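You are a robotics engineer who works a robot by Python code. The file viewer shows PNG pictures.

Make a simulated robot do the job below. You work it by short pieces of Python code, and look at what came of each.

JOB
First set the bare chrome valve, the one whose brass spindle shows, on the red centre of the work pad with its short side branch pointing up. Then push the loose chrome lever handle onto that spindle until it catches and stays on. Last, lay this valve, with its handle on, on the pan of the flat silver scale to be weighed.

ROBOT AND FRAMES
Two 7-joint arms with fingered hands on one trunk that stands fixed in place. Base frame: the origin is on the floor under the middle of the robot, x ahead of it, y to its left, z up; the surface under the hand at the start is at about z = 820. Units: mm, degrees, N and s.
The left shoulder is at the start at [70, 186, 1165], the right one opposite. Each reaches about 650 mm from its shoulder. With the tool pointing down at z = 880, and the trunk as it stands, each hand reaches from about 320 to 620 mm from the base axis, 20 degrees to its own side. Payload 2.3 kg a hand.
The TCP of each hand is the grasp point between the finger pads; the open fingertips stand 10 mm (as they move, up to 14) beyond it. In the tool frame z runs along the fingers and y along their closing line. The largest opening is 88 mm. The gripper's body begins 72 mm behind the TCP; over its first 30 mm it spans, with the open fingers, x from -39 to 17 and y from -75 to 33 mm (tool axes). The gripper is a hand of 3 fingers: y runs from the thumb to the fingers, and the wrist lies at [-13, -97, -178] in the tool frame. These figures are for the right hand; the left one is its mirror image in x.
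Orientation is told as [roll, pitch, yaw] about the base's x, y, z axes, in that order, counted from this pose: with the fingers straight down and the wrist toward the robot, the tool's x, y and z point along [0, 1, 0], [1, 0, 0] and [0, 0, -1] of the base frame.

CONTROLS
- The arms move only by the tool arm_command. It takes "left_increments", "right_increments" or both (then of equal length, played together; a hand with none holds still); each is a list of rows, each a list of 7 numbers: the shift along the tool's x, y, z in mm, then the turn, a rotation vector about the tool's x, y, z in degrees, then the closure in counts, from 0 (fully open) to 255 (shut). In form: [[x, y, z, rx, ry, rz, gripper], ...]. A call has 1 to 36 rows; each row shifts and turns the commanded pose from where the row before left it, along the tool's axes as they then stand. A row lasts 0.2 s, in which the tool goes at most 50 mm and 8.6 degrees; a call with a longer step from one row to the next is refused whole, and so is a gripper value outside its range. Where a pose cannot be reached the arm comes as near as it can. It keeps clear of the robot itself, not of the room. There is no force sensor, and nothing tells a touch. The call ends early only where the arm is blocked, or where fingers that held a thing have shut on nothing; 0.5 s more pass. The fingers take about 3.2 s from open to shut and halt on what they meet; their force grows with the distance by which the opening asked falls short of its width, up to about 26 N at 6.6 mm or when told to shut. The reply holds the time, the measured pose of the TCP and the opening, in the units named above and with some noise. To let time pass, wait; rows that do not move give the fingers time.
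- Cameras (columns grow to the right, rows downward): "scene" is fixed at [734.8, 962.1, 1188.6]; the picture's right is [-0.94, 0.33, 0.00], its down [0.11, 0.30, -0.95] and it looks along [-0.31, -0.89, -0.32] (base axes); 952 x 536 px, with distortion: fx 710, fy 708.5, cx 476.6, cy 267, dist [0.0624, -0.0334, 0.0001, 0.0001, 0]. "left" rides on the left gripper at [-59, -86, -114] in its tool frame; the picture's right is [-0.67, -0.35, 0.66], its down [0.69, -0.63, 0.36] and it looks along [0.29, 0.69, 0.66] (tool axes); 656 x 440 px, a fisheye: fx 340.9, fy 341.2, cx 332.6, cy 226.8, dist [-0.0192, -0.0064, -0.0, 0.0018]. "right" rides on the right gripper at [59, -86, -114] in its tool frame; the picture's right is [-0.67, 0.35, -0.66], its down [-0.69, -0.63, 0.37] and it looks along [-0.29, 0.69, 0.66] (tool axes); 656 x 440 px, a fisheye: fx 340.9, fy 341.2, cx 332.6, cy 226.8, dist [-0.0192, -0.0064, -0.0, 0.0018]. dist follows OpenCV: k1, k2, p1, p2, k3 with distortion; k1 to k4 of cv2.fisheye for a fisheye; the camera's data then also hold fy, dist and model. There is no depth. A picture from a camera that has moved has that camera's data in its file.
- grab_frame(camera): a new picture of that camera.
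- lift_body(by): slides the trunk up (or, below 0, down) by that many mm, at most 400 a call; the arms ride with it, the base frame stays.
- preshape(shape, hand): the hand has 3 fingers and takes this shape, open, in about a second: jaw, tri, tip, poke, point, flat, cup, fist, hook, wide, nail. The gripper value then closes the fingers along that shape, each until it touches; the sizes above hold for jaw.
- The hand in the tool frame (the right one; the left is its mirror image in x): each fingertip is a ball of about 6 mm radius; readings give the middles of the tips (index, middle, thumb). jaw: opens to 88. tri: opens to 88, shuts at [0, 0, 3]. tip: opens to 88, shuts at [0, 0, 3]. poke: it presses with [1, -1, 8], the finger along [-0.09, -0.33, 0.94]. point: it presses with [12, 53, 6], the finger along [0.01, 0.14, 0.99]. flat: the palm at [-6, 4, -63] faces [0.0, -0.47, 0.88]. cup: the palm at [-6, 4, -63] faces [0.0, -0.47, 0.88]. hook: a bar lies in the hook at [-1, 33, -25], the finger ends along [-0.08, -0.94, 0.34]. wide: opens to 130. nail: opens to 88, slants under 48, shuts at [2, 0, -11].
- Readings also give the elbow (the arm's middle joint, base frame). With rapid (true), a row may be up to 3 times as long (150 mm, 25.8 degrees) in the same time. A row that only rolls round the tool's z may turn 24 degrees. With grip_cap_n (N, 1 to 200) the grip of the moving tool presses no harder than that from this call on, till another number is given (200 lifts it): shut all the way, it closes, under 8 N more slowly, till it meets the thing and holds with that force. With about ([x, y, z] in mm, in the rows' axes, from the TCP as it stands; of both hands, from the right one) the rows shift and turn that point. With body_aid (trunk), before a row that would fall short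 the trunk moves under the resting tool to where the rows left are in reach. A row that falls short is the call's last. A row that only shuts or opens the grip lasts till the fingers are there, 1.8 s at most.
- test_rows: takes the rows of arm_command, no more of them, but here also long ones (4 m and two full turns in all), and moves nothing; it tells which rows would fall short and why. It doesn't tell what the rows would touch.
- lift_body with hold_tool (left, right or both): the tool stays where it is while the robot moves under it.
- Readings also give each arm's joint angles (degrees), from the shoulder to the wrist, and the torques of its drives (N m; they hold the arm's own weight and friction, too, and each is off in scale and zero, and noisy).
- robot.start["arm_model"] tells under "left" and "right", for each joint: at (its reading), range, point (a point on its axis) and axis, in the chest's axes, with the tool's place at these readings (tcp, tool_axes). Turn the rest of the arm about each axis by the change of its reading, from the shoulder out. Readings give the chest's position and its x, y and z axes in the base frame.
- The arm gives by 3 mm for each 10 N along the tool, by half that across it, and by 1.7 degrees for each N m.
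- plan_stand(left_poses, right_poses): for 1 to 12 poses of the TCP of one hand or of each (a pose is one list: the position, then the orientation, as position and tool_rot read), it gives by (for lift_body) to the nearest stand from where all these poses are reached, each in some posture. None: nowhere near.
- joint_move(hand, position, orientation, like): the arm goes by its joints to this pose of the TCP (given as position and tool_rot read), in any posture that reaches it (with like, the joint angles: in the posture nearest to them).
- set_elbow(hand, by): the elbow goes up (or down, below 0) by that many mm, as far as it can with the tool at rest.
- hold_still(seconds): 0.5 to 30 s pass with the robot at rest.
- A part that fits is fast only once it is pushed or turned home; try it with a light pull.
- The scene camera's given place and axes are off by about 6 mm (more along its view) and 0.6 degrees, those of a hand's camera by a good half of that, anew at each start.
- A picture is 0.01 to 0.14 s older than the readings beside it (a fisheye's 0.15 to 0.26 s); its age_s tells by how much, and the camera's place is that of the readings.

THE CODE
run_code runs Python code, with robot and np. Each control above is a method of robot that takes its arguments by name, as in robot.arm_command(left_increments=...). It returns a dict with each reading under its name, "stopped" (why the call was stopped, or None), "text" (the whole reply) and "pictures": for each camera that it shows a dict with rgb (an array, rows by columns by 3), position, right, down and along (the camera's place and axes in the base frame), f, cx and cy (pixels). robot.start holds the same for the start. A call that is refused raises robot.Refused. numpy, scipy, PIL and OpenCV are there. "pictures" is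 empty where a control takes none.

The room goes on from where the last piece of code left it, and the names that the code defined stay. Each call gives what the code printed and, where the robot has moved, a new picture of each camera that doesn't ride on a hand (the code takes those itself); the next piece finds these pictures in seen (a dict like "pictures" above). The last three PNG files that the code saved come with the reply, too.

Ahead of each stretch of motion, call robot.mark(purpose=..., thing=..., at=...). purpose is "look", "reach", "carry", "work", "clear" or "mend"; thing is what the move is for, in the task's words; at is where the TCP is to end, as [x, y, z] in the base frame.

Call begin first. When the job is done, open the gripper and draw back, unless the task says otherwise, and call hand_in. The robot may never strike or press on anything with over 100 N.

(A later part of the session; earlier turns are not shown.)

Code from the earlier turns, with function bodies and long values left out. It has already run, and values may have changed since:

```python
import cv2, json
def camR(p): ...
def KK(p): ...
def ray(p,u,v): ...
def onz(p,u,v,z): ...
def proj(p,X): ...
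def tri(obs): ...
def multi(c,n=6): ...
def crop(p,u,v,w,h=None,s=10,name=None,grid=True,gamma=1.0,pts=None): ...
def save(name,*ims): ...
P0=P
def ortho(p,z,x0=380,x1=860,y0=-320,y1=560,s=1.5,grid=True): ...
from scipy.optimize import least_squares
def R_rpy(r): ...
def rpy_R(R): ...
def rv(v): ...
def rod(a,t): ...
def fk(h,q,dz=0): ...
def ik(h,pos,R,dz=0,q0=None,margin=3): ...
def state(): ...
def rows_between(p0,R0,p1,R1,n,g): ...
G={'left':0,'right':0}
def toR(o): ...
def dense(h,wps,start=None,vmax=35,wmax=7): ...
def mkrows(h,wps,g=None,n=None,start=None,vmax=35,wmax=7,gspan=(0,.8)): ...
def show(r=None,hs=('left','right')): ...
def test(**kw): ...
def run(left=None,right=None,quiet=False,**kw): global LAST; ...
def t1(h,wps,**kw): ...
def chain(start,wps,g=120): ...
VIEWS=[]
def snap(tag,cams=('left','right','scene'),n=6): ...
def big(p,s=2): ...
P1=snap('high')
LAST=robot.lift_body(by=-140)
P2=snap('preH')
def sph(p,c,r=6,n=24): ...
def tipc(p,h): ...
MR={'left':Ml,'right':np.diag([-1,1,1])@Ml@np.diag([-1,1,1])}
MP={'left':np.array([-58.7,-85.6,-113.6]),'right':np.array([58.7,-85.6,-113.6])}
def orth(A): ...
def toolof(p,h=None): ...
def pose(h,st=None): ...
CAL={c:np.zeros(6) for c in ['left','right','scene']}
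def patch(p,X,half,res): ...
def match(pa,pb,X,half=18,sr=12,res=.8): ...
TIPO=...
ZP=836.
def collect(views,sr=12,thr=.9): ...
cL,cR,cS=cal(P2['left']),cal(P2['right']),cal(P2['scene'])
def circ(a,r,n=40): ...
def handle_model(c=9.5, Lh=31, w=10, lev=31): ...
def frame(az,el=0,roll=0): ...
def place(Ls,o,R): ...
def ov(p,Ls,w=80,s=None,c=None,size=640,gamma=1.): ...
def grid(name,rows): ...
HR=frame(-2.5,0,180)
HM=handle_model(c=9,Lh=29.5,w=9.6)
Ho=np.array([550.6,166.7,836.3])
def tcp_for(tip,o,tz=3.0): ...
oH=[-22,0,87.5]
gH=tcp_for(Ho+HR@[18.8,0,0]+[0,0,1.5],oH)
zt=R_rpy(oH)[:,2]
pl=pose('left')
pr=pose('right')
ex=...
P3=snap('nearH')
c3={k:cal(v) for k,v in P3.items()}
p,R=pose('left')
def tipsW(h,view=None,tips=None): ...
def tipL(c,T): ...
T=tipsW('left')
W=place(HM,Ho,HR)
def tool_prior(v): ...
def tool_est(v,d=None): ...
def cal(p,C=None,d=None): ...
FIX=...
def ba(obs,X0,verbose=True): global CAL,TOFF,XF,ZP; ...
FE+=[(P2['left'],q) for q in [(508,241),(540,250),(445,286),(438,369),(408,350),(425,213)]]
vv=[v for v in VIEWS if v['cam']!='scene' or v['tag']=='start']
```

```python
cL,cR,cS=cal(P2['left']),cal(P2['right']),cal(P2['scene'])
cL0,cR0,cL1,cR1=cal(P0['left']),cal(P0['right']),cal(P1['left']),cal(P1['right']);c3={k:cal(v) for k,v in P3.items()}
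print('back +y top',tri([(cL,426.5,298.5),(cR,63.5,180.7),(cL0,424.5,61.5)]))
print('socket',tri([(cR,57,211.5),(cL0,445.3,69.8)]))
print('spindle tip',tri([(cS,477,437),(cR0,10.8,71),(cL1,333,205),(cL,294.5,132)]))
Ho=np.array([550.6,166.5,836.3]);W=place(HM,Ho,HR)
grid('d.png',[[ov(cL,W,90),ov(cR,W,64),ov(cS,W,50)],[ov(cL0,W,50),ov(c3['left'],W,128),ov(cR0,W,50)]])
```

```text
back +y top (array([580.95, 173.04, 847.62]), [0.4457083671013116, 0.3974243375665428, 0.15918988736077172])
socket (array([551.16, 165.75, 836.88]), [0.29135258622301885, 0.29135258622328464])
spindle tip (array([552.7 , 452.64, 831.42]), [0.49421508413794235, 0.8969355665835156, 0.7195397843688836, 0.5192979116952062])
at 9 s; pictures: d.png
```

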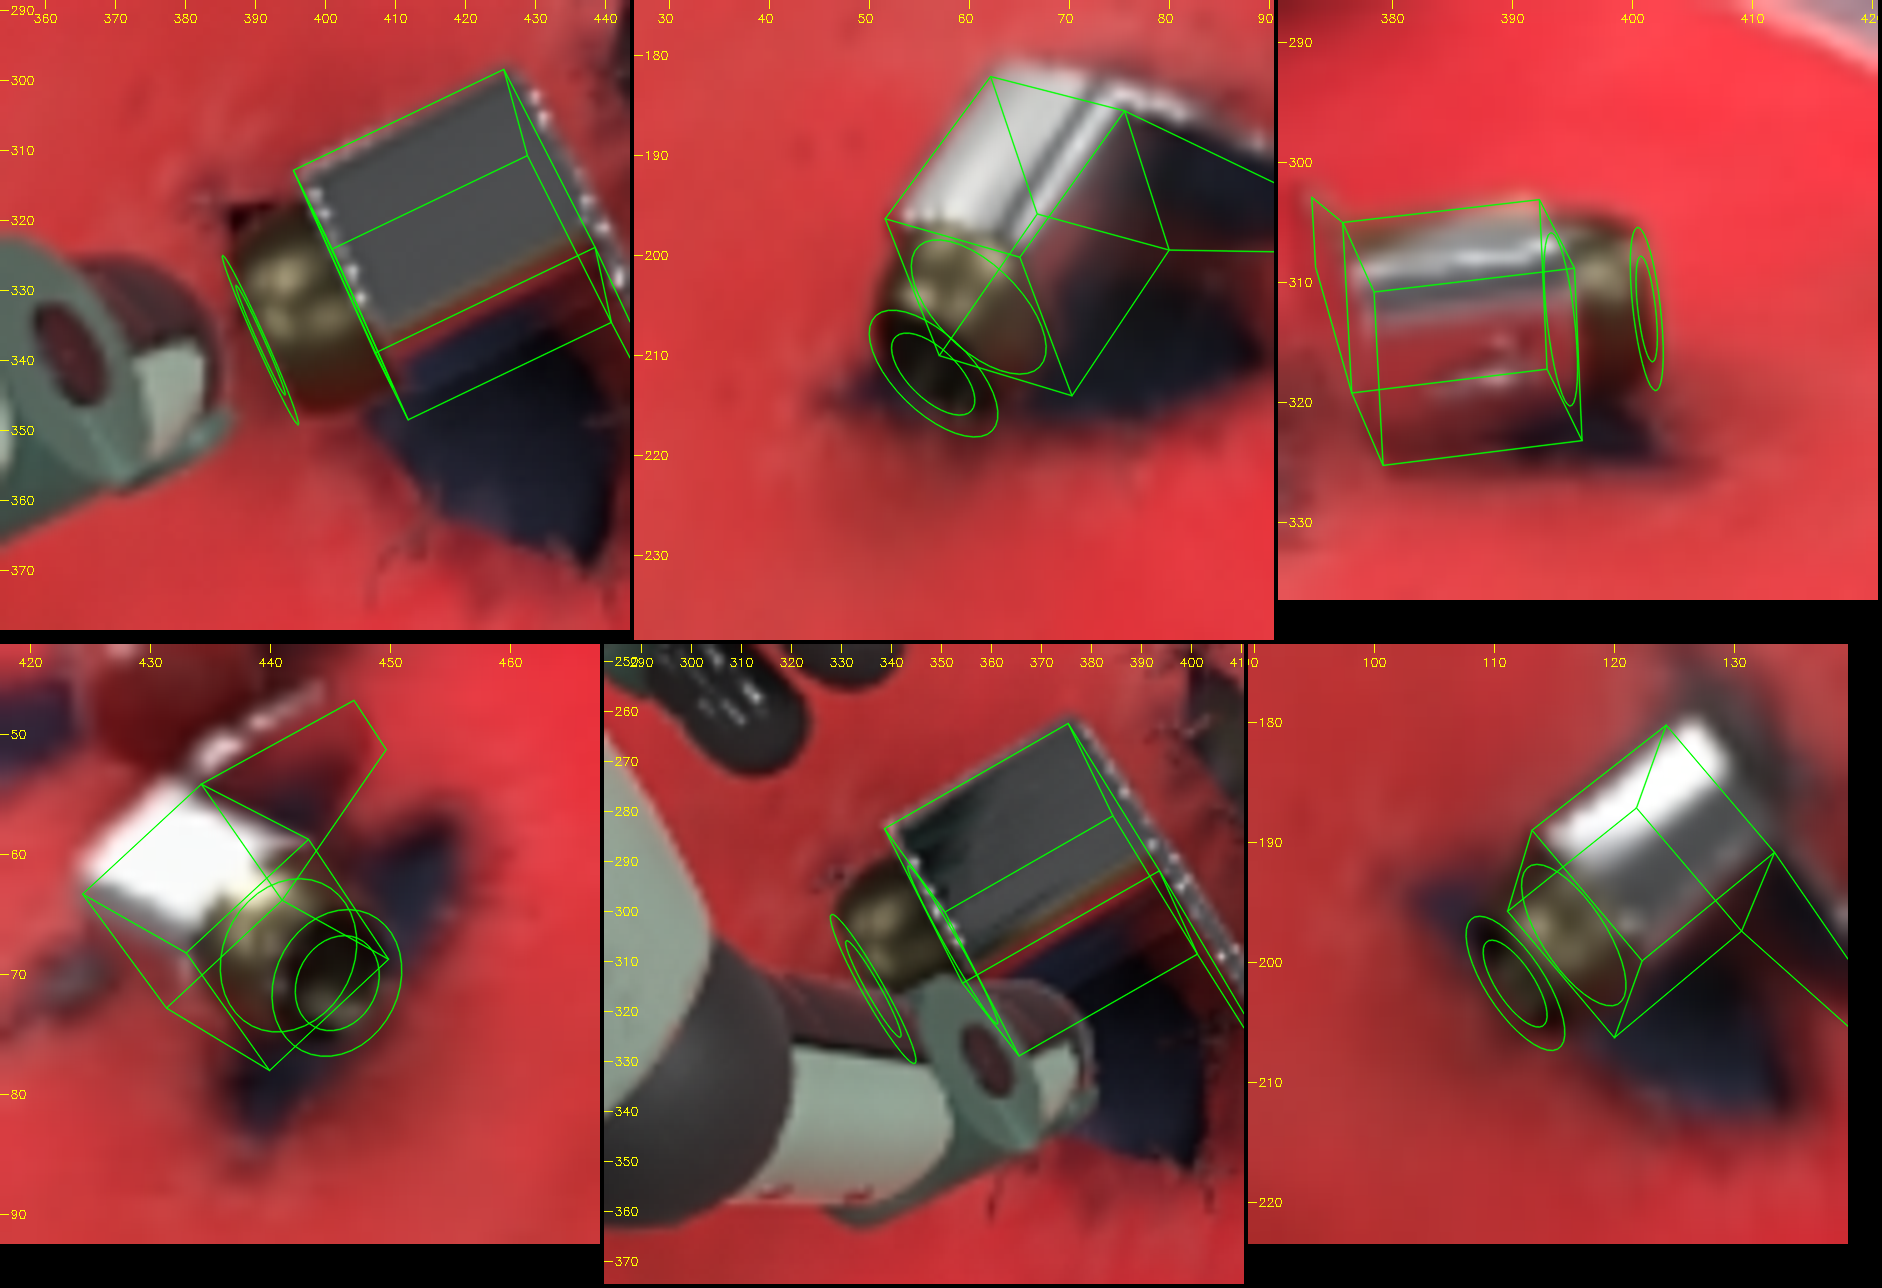

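```python
HM=handle_model(c=9,Lh=30,w=9.7);Ho=np.array([551.5,166.3,836.5])
EST={'left':tool_est(P3['left']),'right':tool_est(P3['right'])}
def plan(h,wps,**kw): return mkrows(h,wps,start=EST[h],**kw)
def integ(start,rows):
    p,R=start;p=p.copy()
    for r in rows: p=p+R@np.array(r[:3]);R=R@rv(r[3:6])
    return p,R
def go(left=None,right=None,**kw):
    r=run(left,right,**kw)
    for h,rows in(('left',left),('right',right)):
        if rows is not None:
            EST[h]=integ(EST[h],rows);pf,Rf,_=fk(h,r[h+'_joint angles'],r['chest position'][2]-1165);print('  est',h,EST[h][0],rpy_R(EST[h][1]),'fk',pf,rpy_R(Rf))
    return r
def Z(g,n=1): return [[0,0,0,0,0,0,g]]*n
gH=tcp_for(Ho+HR@[19.3,0,0]+[0,0,1.5],oH);print(gH)
robot.mark(purpose='reach',thing='loose chrome lever handle',at=[float(x) for x in gH])
go(left=plan('left',[(gH,oH)],vmax=10)+Z(255),grip_cap_n=14)
P4=snap('gripH');c4={k:cal(v) for k,v in P4.items()}
W=place(HM,Ho,HR)
grid('d.png',[[ov(c4['left'],W,150,s=5),ov(c4['right'],W,80,s=8),ov(c4['scene'],W,64,s=8)]])
```

```text
[569.66 165.51 840.78]
t 11.8 stopped None chest z 1025.5
left [571.6, 165.2, 840.0] [-21.8, 0.1, 87.6] w 17.3 tips [[-5.6, 12.9, 3.0], [10.0, 12.5, 3.2], [0.6, -15.3, 2.4]] 
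   q [106.3, -16.6, -0.9, 39.0, -40.7, -62.7, 129.3] tau [7.75, 0.35, -0.39, -1.98, -0.18, -0.02, 0.02]
  est left [569.66 165.51 840.78] [-22.   -0.   87.5] fk [570.84 166.97 840.71] [-22.1    0.13  87.56]
at 12 s; pictures: scene, d.png
```

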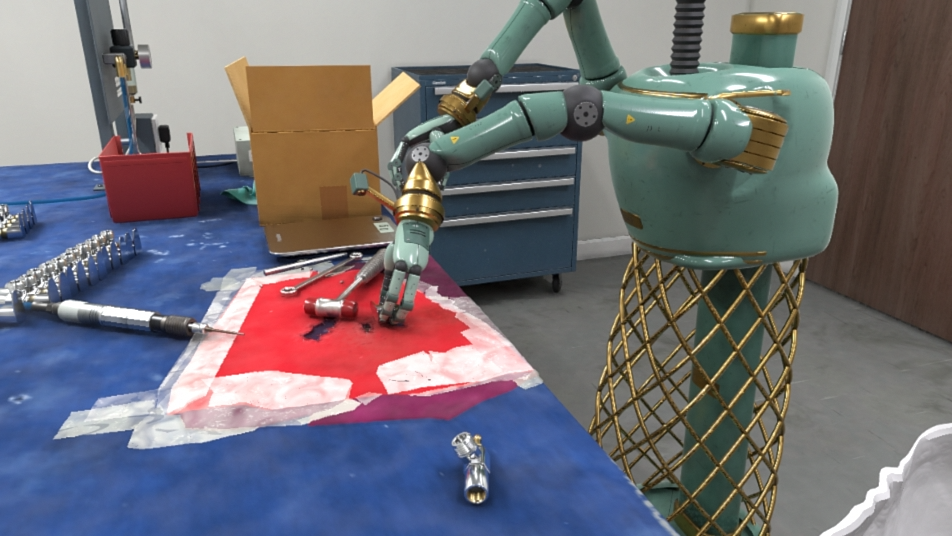

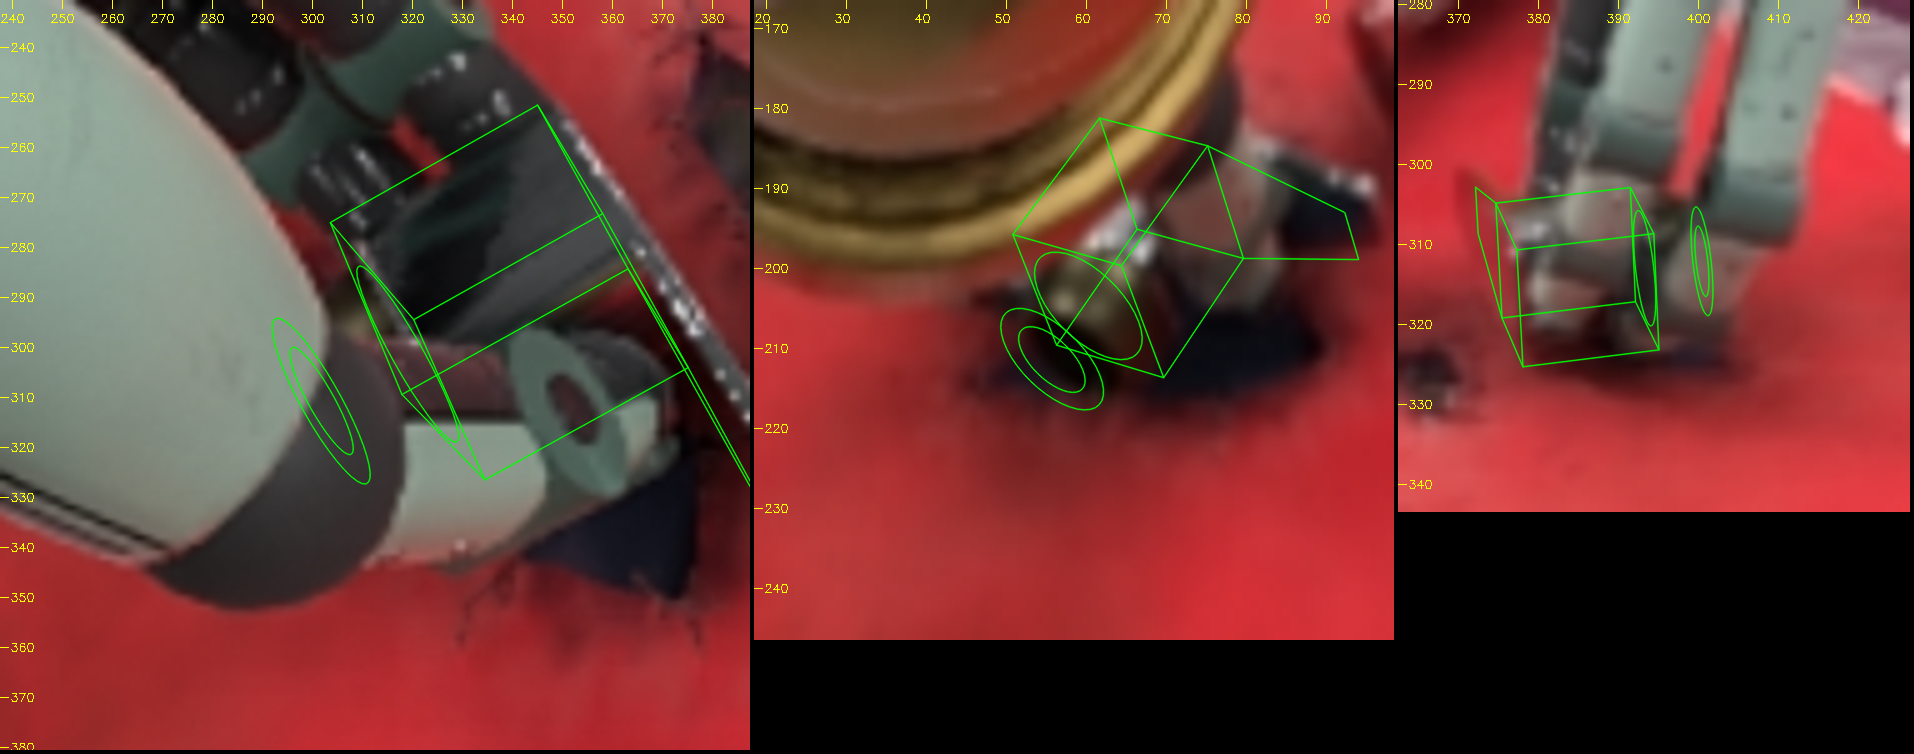

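```python
oHp=[-22,0,-10];pH=np.array([520,72,840.8])
rows=plan('left',[(gH+[-3,0,16],oH),([545,125,875],[-22,0,40]),(pH+[0,0,16],oHp)],vmax=20)
rows+=mkrows('left',[(pH,oHp)],start=integ(EST['left'],rows),n=3)
print(len(rows))
if test(left=rows):
    robot.mark(purpose='carry',thing='loose chrome lever handle',at=[float(x) for x in pH])
    go(left=rows)
    P5=snap('placeH');c5={k:cal(v) for k,v in P5.items()}
    Hrel=(R_rpy(oH).T@(Ho+[1,-1,0]-gH),R_rpy(oH).T@HR)
    Ho2=EST['left'][0]+EST['left'][1]@Hrel[0];HR2=EST['left'][1]@Hrel[1]
    W=place(HM,Ho2,HR2)
    grid('d.png',[[ov(c5['left'],W,150,s=5),ov(c5['right'],W,100,s=6),ov(c5['scene'],W,64,s=8)]])
```

```text
20
every row is in reach
left fingertips at the last pose, as now bent (base frame): [[535.0, 63.0, 838.0], [536.0, 77.0, 833.0], [507.0, 73.0, 838.0]]
t 16.9 stopped None chest z 1025.3
left [522.3, 72.1, 841.0] [-21.9, 0.2, -9.8] w 15.8 tips [[-5.6, 12.9, 3.0], [9.2, 13.1, 2.8], [-0.4, -16.6, 3.1]] 
   q [112.9, 25.3, 44.8, 80.3, -66.5, -19.9, 41.7] tau [7.38, -0.62, 2.75, -1.58, 0.11, 0.44, 0.03]
  est left [520.   72.  840.8] [-22.   0. -10.] fk [521.66  72.84 842.25] [-21.82  -0.11  -9.7 ]
at 17 s; pictures: scene, d.png
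```

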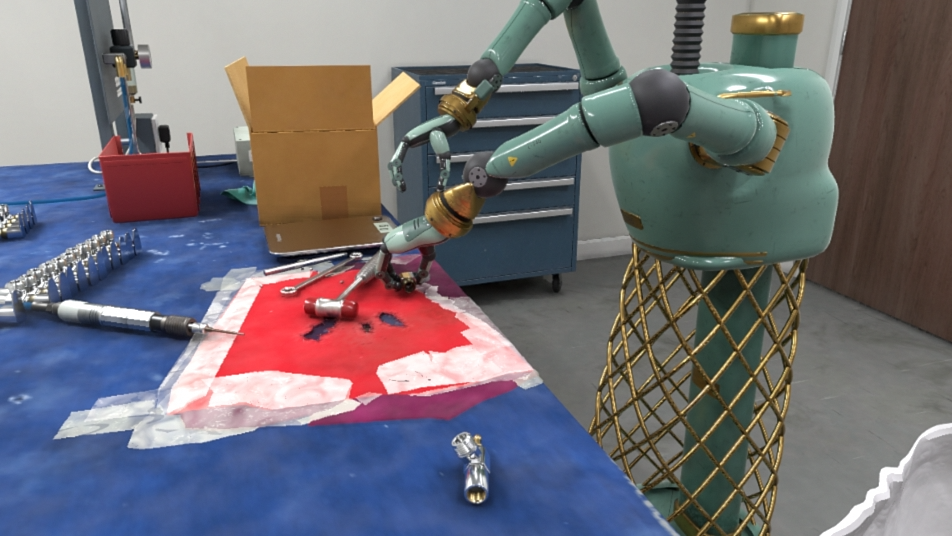

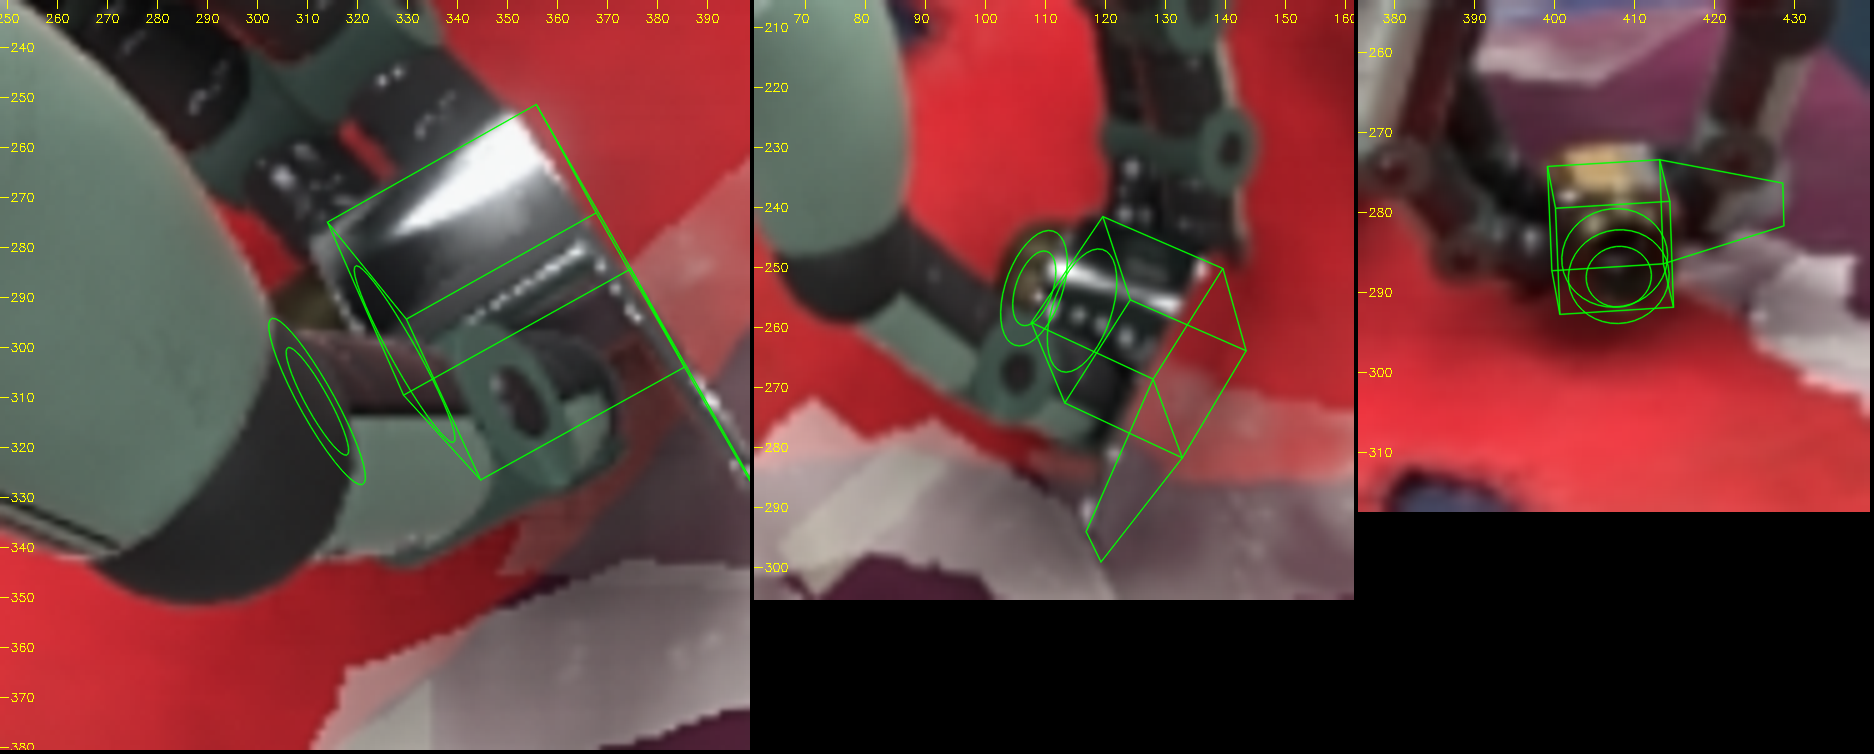

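```python
print('inlet',onz(cS,476,494.5,831.4))
print('branch top',tri([(cS,460.3,438.3),(cR0,18.5,42.5),(cL,299,98.5),(cL1,338.5,174.5)]))
def valve_model(cyl=20,hx=47,nut=55,L=72,ba=33,bh=(17,30),br=8.2,rh=11):
    # x: from inlet end to the spindle tip, z: branch
    hexa=lambda a:np.c_[np.full(7,a),rh*np.sin(np.arange(7)*np.pi/3),rh*np.cos(np.arange(7)*np.pi/3)]
    Ls=[circ(0,9.3),circ(cyl,9.3),hexa(cyl),hexa(hx),circ(nut,7.5),circ(L,3.3),np.array([[0,0,0],[L,0,0.]])]
    for a,b in zip(hexa(cyl)[:6],hexa(hx)[:6]): Ls.append(np.array([a,b]))
    for z in bh:
        c=circ(0,br);Ls.append(np.c_[ba+c[:,1],c[:,2],np.full(len(c),z)])
    return Ls
VM=valve_model()
Vo=onz(cS,476,494.5,831.4);tipv=np.array([552.7,452.6,831.4]);d=tipv-Vo;az=np.degrees(np.arctan2(d[1],d[0]));print(az,np.linalg.norm(d))
VR=frame(az,0,-30);W=place(VM,Vo,VR)
grid('d.png',[[ov(cS,W,90),ov(cL0,W,50),ov(cR0,W,50)],[ov(cL1,W,50),ov(cL,W,50),ov(c3['left'],W,50)]])
```

```text
inlet [579.53 526.7  831.4 ]
branch top (array([578.98, 482.78, 854.61]), [1.2833996119984654, 0.3257311215677526, 1.3634837154579695, 2.8037114598009496])
-109.90712110285646 78.8094968055099
at 17 s; pictures: d.png
```

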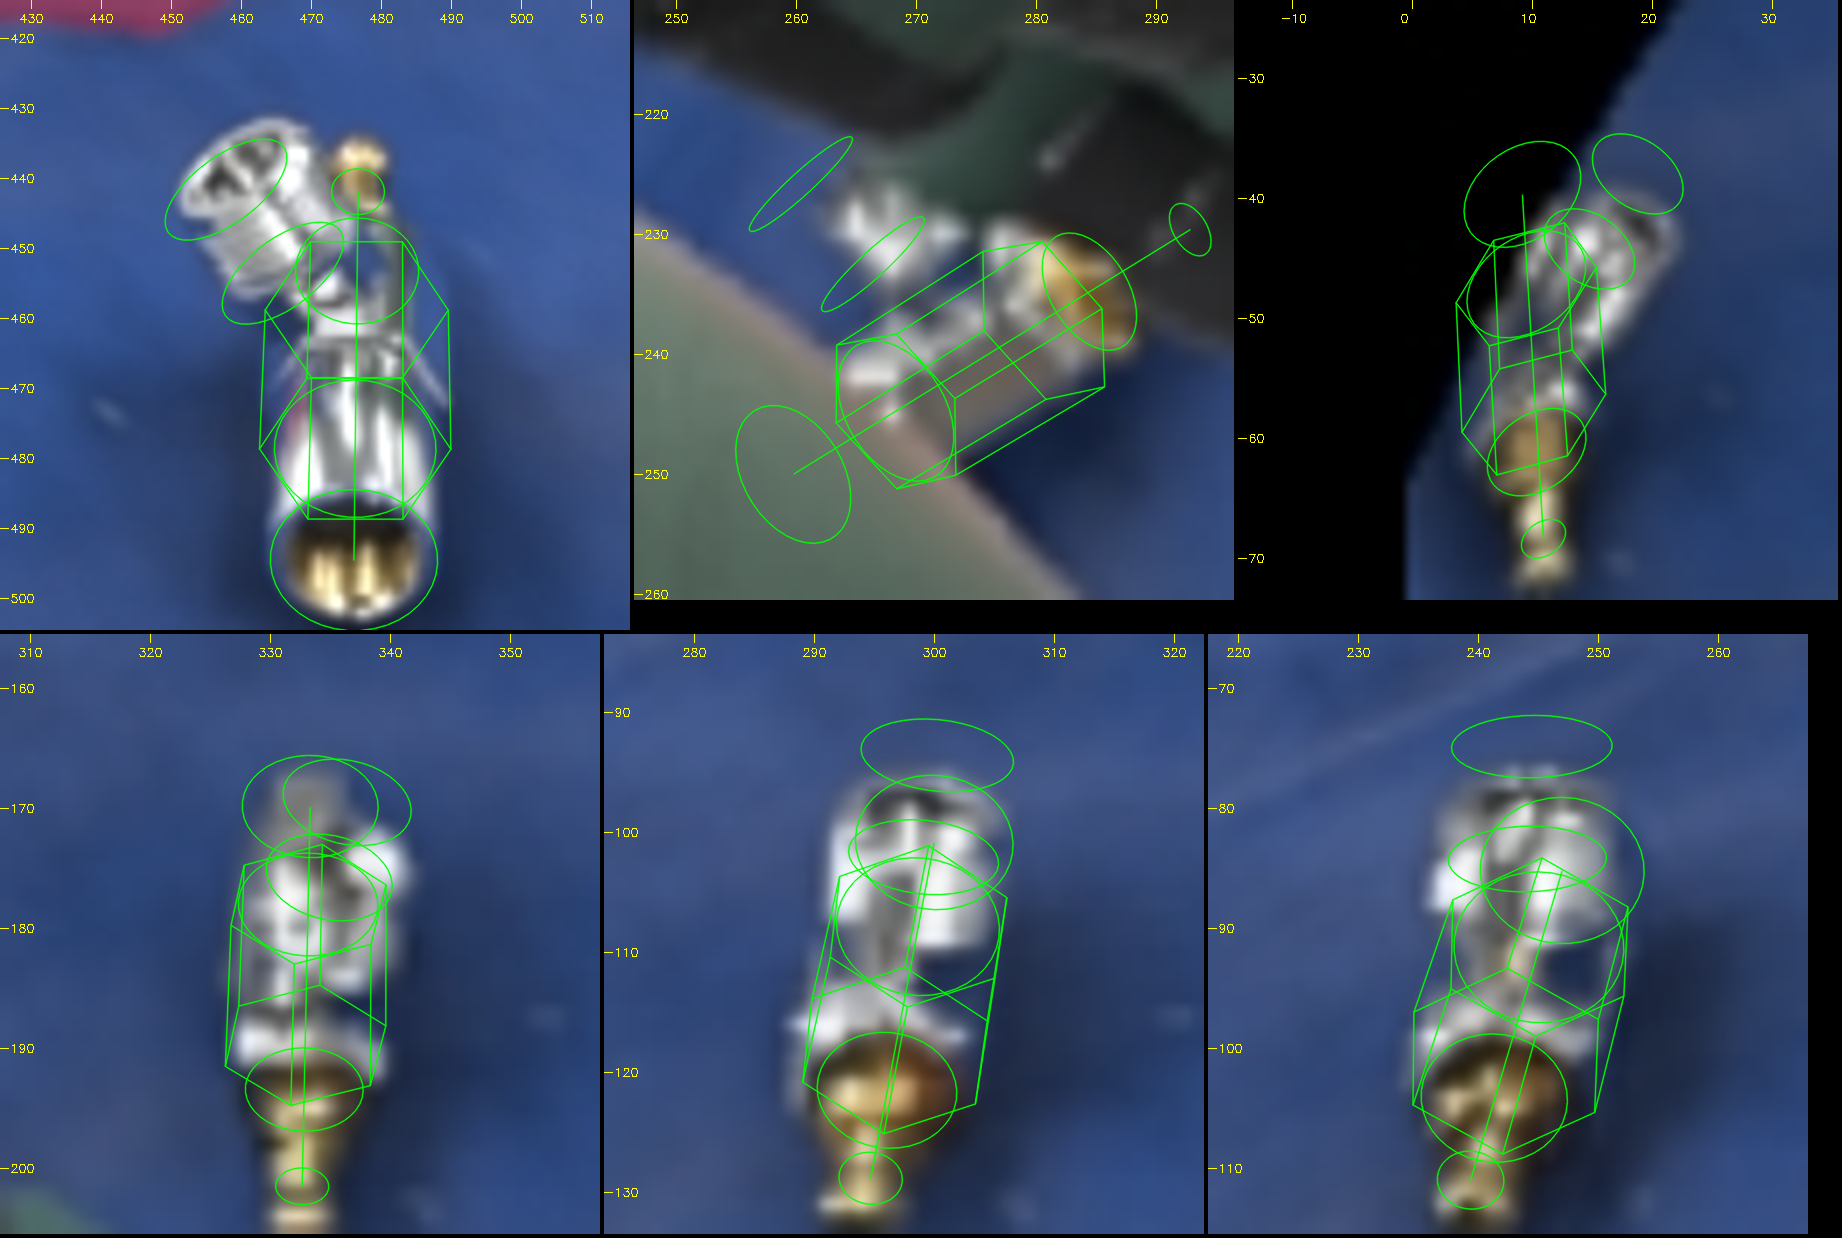

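```python
def valve_model(cyl=28,hx=52,nut=60,L=80,ba=40,bh=(15.5,28),br=8.0,rh=10.6,rc=8.7):
    hexa=lambda a:np.c_[np.full(7,a),rh*np.sin(np.arange(7)*np.pi/3),rh*np.cos(np.arange(7)*np.pi/3)]
    Ls=[circ(0,rc),circ(cyl,rc),hexa(cyl),hexa(hx),circ(nut,6.5),circ(L,3.5),np.array([[0,0,0],[L,0,0.]])]
    for a,b in zip(hexa(cyl)[:6],hexa(hx)[:6]): Ls.append(np.array([a,b]))
    for z in bh:
        c=circ(0,br);Ls.append(np.c_[ba+c[:,1],c[:,2],np.full(len(c),z)])
    return Ls
VM=valve_model();W=place(VM,Vo,VR)
grid('d.png',[[ov(cS,W,90),ov(cL0,W,50),ov(cR0,W,50)],[ov(cL1,W,50),ov(cL,W,50),ov(c3['left'],W,50)]])
S16=multi('scene',24)
g=S16['rgb'].astype(np.float32);sh=np.clip(g+1.2*(g-cv2.GaussianBlur(g,(0,0),1.0)),0,255).astype(np.uint8);S16['rgb']=sh
save('a.png',crop(S16,470,455,56,s=18,gamma=1.4))
```

```text
at 17 s; pictures: d.png, a.png
```

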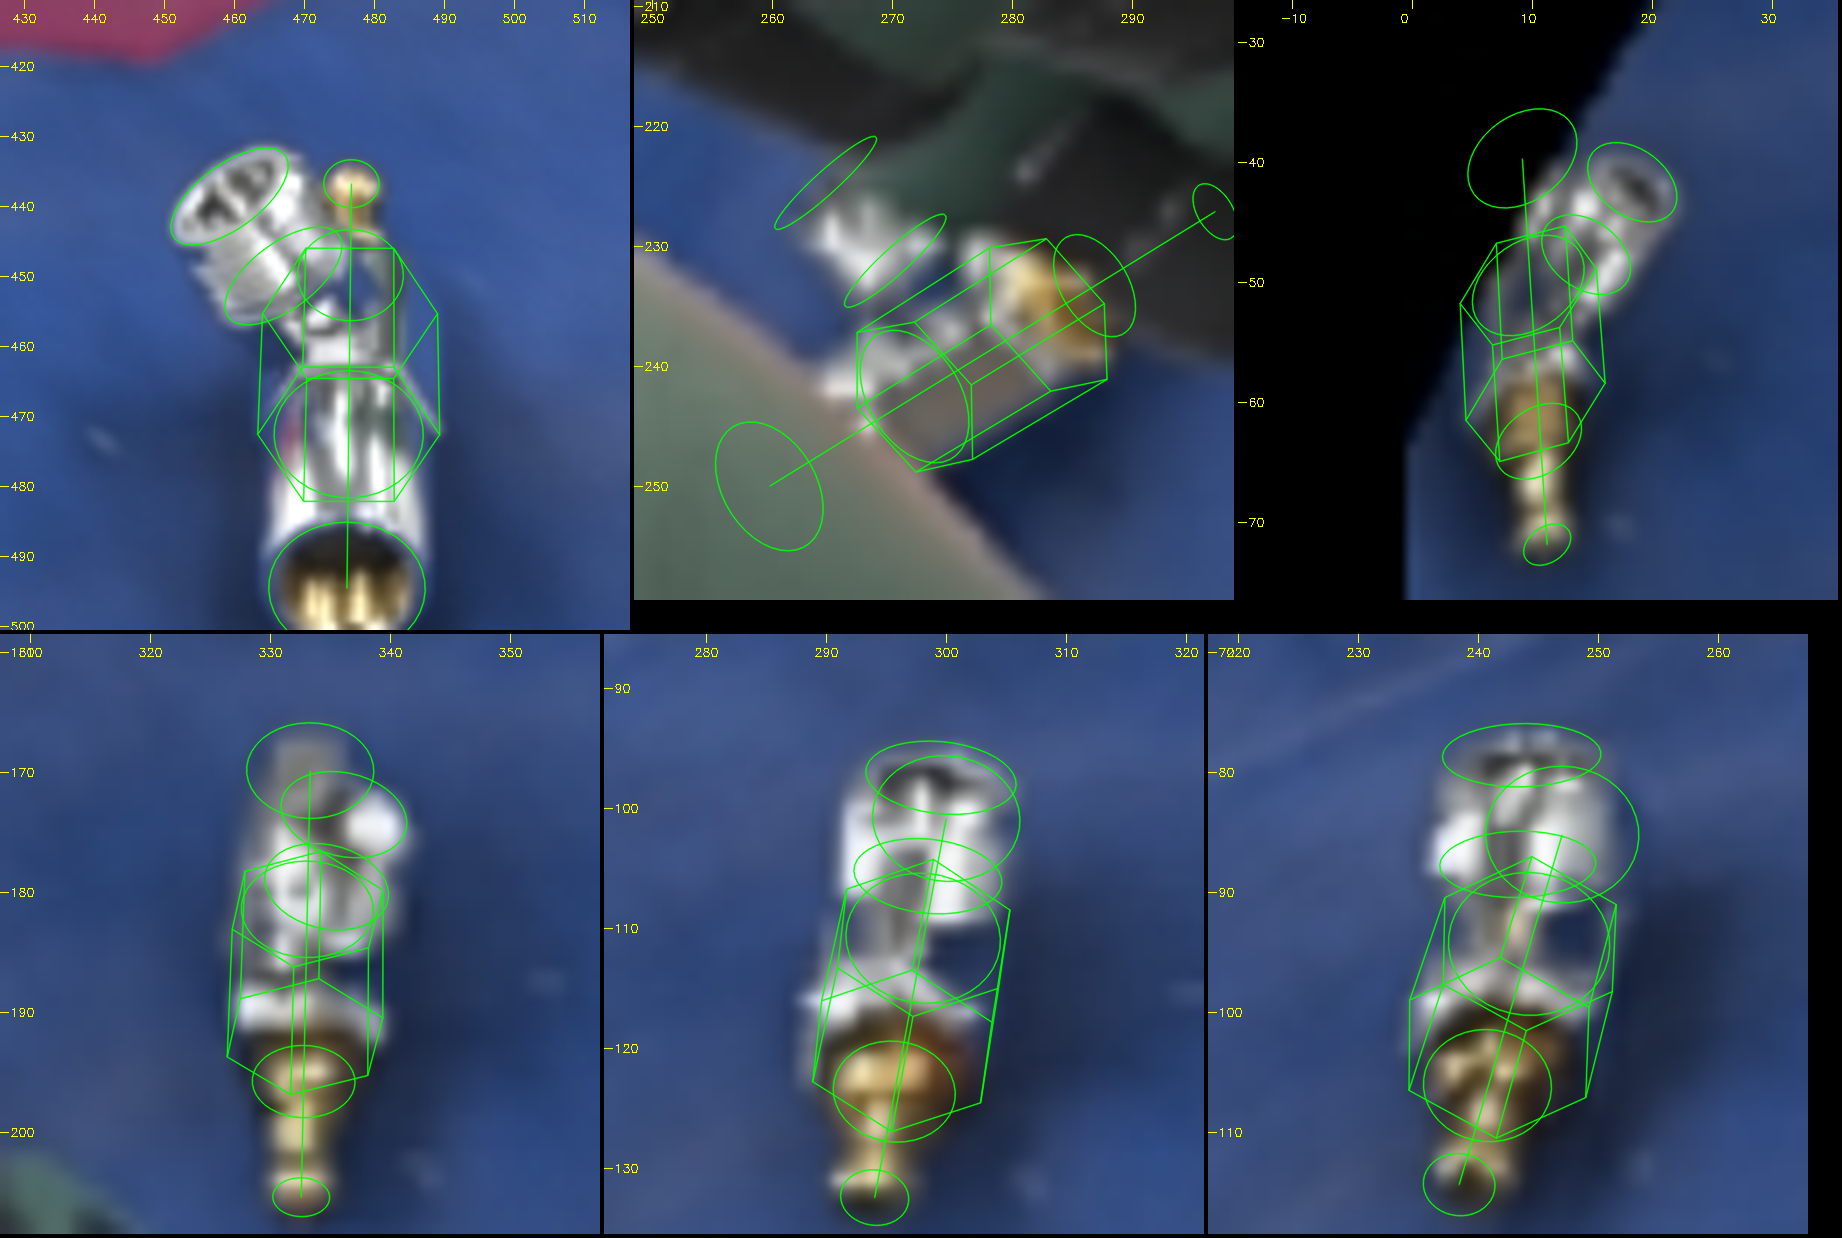

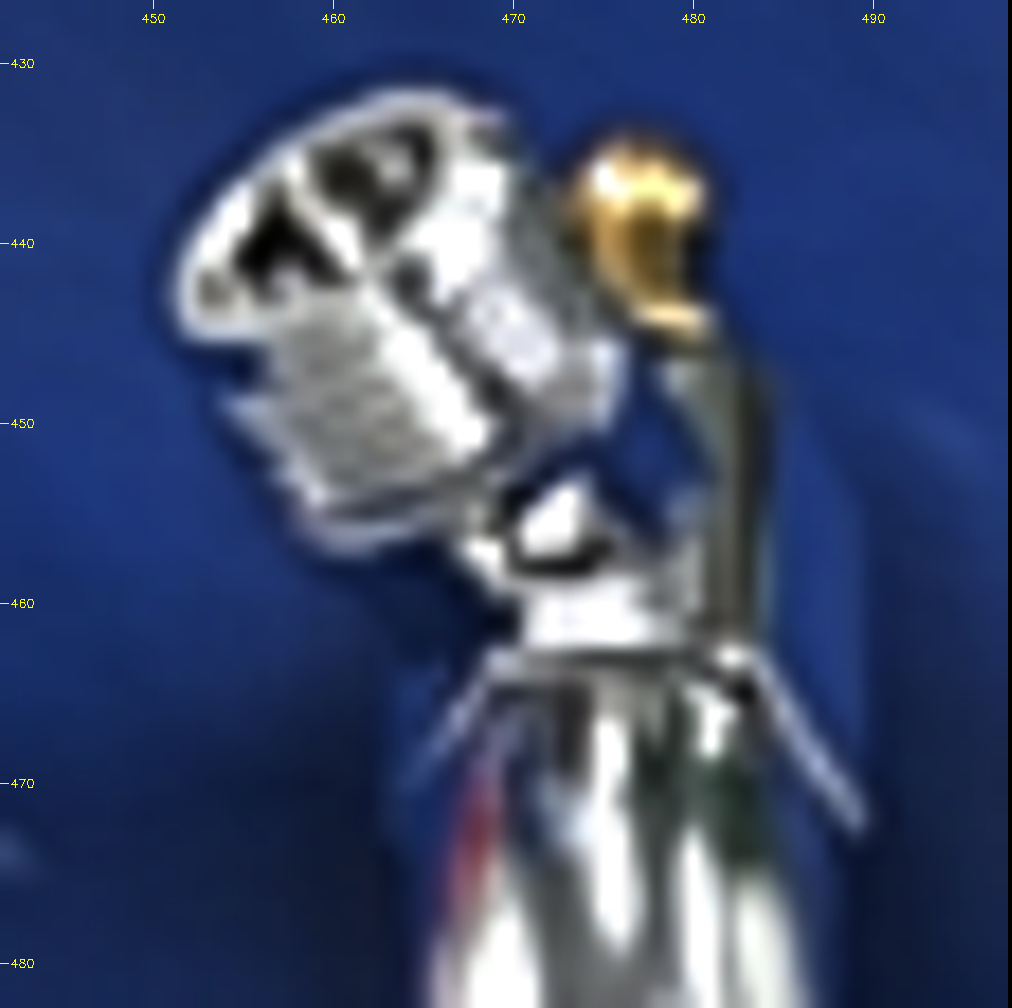

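```python
VM=valve_model(hx=50,nut=58)
oV=[-39,0,70];nutc=Vo+VR@[40,0,21];gV=tcp_for(nutc,oV);zV=R_rpy(oV)[:,2];print(nutc,gV)
r1=plan('left',[(pH-[0,0,1.2],oHp)],n=1)+Z(150)
s1=integ(EST['left'],r1);G['left']=150
r2=mkrows('left',[(pH-28*R_rpy(oHp)[:,2],oHp),([535,280,915],[-30,0,30]),(gV-50*zV,oV)],start=s1,vmax=35)
G['left']=255
r3=chain(integ(s1,r2),[(gV,oV,2),(gV+[0,0,30],oV,1),([555,160,890],[-62,0,80],3),([555,160,860],[-62,0,80],1),([568,158,856],[-39,0,80],1)])
print(len(r2))
if test(left=r1+r2+r3):
    go(left=r1)
    robot.mark(purpose='reach',thing='bare chrome valve',at=[float(x) for x in gV])
    go(left=r2)
    LAST=robot.preshape(shape='tip',hand='left');G['left']=0;show(hs=['left'])
    P6=snap('preV');c6={k:cal(v) for k,v in P6.items()}
    W=place(VM,Vo,VR)
    save('a.png',big(P6['left']))
    grid('d.png',[[ov(c6['left'],W,150,s=6),ov(c6['scene'],W,150,s=6)]])
```

```text
[575.79 485.52 849.59] [574.01 486.16 851.92]
16
every row is in reach
left fingertips at the last pose, as now bent (base frame): [[578.0, 170.0, 856.0], [567.0, 171.0, 847.0], [570.0, 141.0, 853.0]]
t 18.3 stopped None chest z 1025.3
left [520.9, 71.6, 838.7] [-21.9, 0.2, -9.8] w 35.7 tips [[-4.7, 23.7, 2.6], [8.9, 23.7, 3.0], [0.3, -25.2, 3.4]] 
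   q [112.7, 25.3, 44.7, 80.2, -66.5, -19.8, 41.6] tau [7.7, -0.24, 2.26, -1.19, 0.02, 0.44, 0.04]
  est left [520.   72.  839.6] [-22.   0. -10.] fk [521.68  73.56 840.65] [-21.76  -0.03  -9.68]
t 22.5 stopped None chest z 1024.5
left [544.3, 496.5, 889.5] [-38.9, 0.0, 70.1] w 36.0 tips [[-4.7, 23.7, 2.6], [8.9, 23.7, 3.0], [0.3, -25.2, 3.4]] 
   q [121.5, 52.7, 19.9, 54.0, -73.3, -20.5, 85.8] tau [6.69, -3.42, 1.31, -1.57, -0.11, 0.45, 0.08]
  est left [544.44 496.92 890.78] [-39.   0.  70.] fk [543.95 496.34 891.22] [-39.04  -0.1   70.1 ]
t 23.4 stopped None chest z 1024.5
left [544.3, 496.3, 889.6] [-38.9, 0.1, 70.1] w 82.4 tips [[-1.0, 48.6, 1.5], [8.3, -3.2, -35.3], [-0.2, -49.4, 1.5]] 
   q [121.5, 52.7, 19.9, 54.0, -73.2, -20.5, 85.7] tau [6.06, -2.92, 1.65, -1.82, -0.05, 0.46, 0.01]
at 23 s; pictures: scene, a.png, d.png
```

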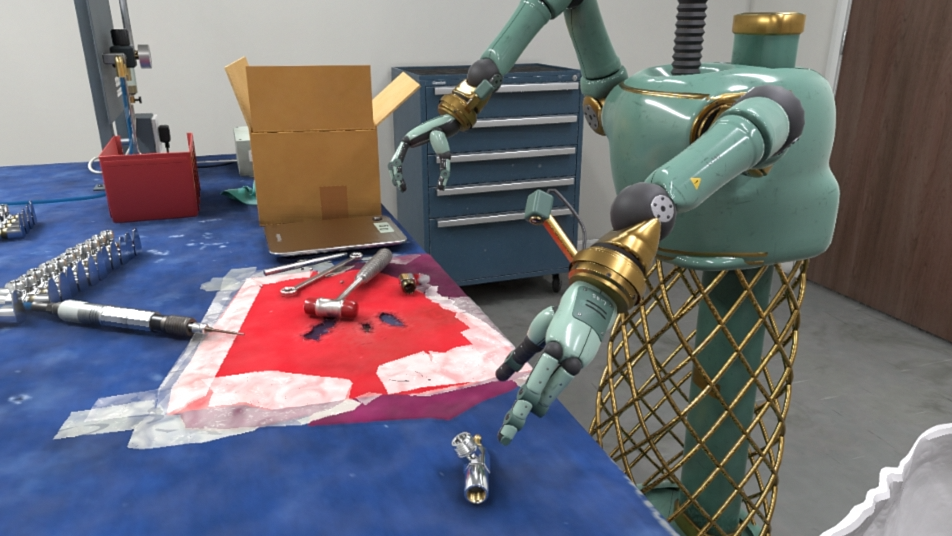

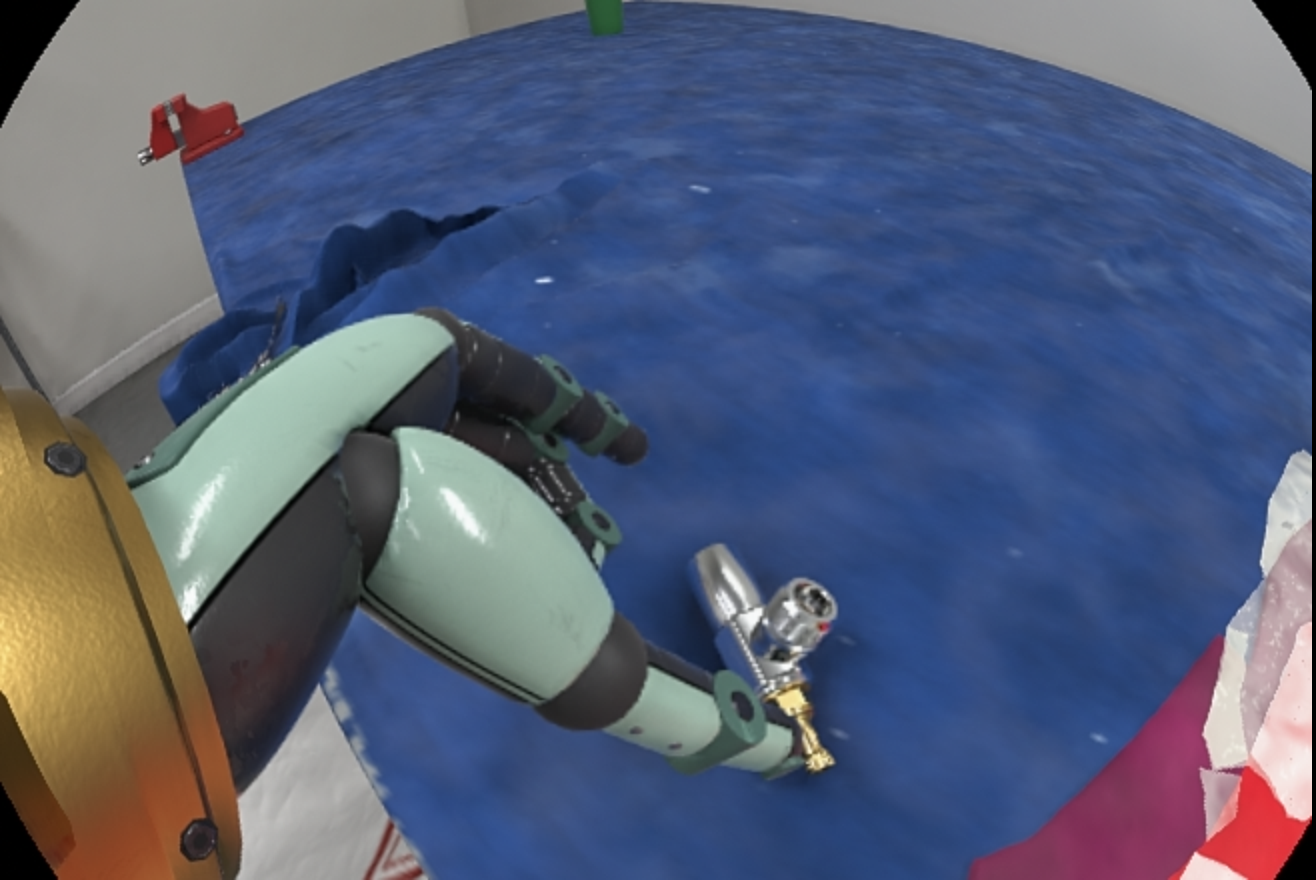

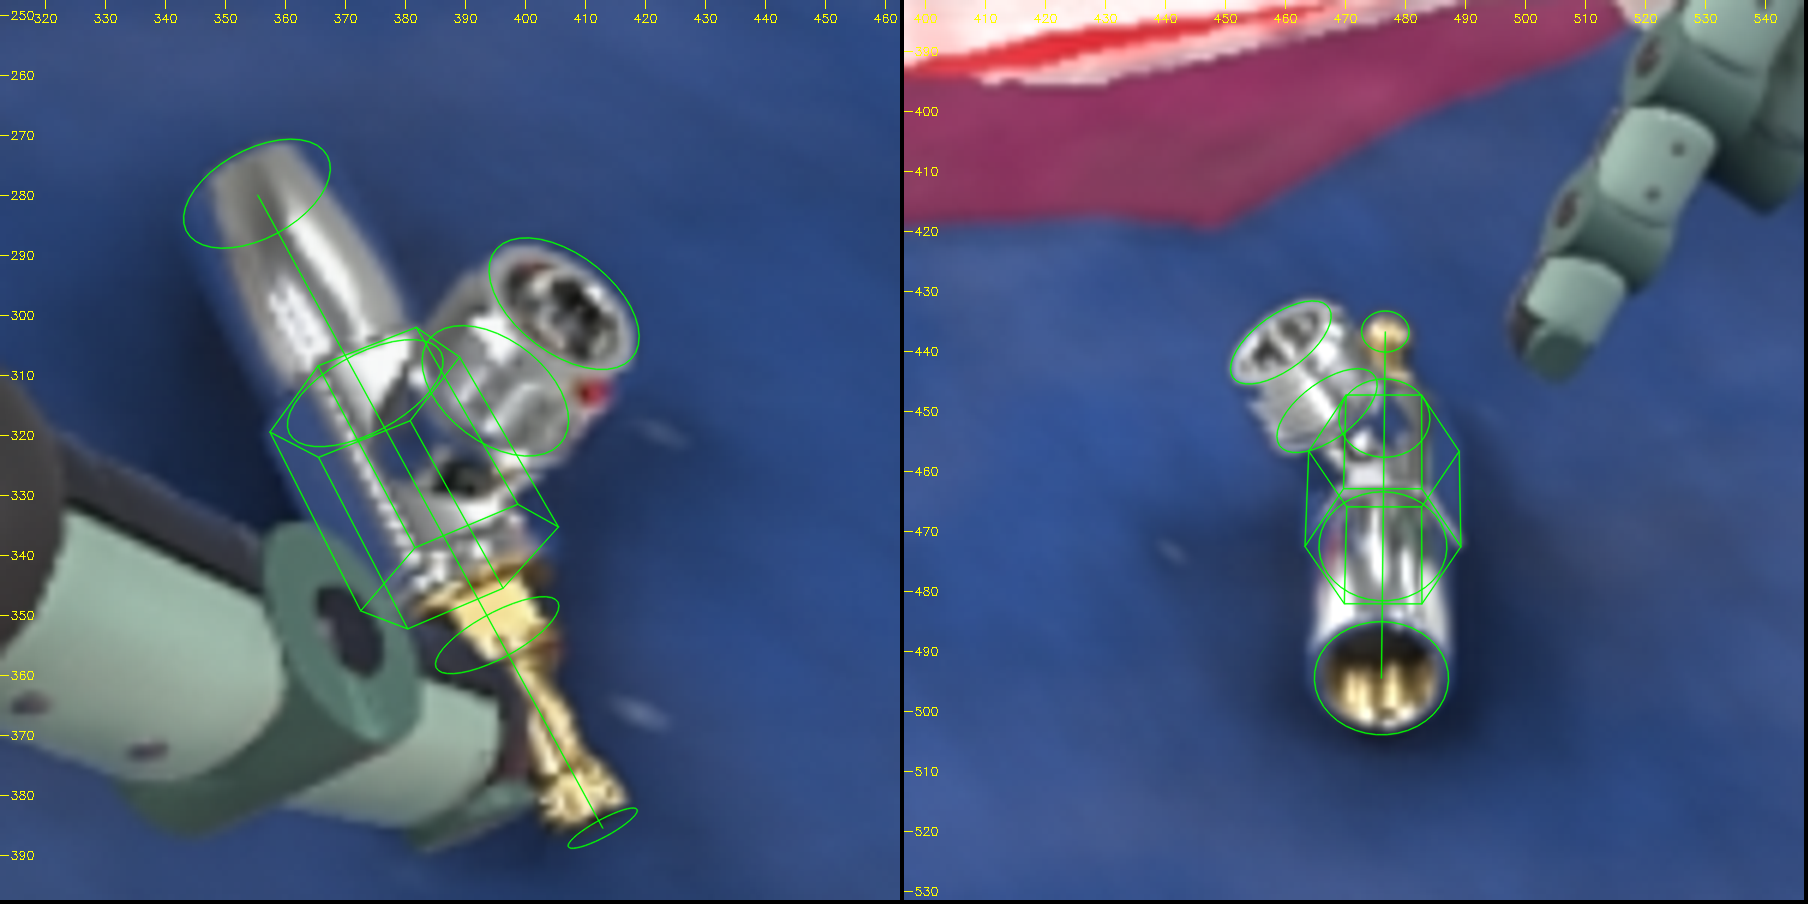

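```python
VM=valve_model(hx=51,nut=58,L=78,ba=40.5)
nutc=Vo+VR@[40.5,0,21];gV=tcp_for(nutc,oV)+R_rpy(oV)@[0.3,0.5,0]
robot.mark(purpose='reach',thing='bare chrome valve',at=[float(x) for x in gV])
go(left=plan('left',[(gV,oV)],g=150,n=9,gspan=(0,1)))
P7=snap('atV',cams=('left','scene'));c7={k:cal(v) for k,v in P7.items()}
W=place(VM,Vo,VR);T=EST['left'][0]+np.array(LAST['left_fingertips'])@EST['left'][1].T
W2=W+[T[[0,2]]]
grid('d.png',[[ov(c7['left'],W2+tipL(c7['left'],T[[0,2]]),150,s=6),ov(c7['scene'],W2+tipL(c7['scene'],T[[0,2]]),110,s=8)]])
save('a.png',crop(c6['left'],385,330,130,s=8))
```

```text
t 26.5 stopped None chest z 1024.5
left [573.5, 484.9, 852.9] [-38.9, 0.1, 70.1] w 36.9 tips [[-0.2, 23.5, 3.3], [6.9, -2.8, -39.0], [0.2, -25.2, 2.6]] 
   q [101.7, 45.9, 32.6, 36.5, -62.1, -20.2, 76.0] tau [6.43, -0.44, 1.29, -1.74, 0.04, 0.55, 0.0]
  est left [573.79 486.24 851.73] [-39.   0.  70.] fk [574.43 484.76 853.78] [-39.15  -0.01  70.03]
at 26 s; pictures: scene, d.png, a.png
```

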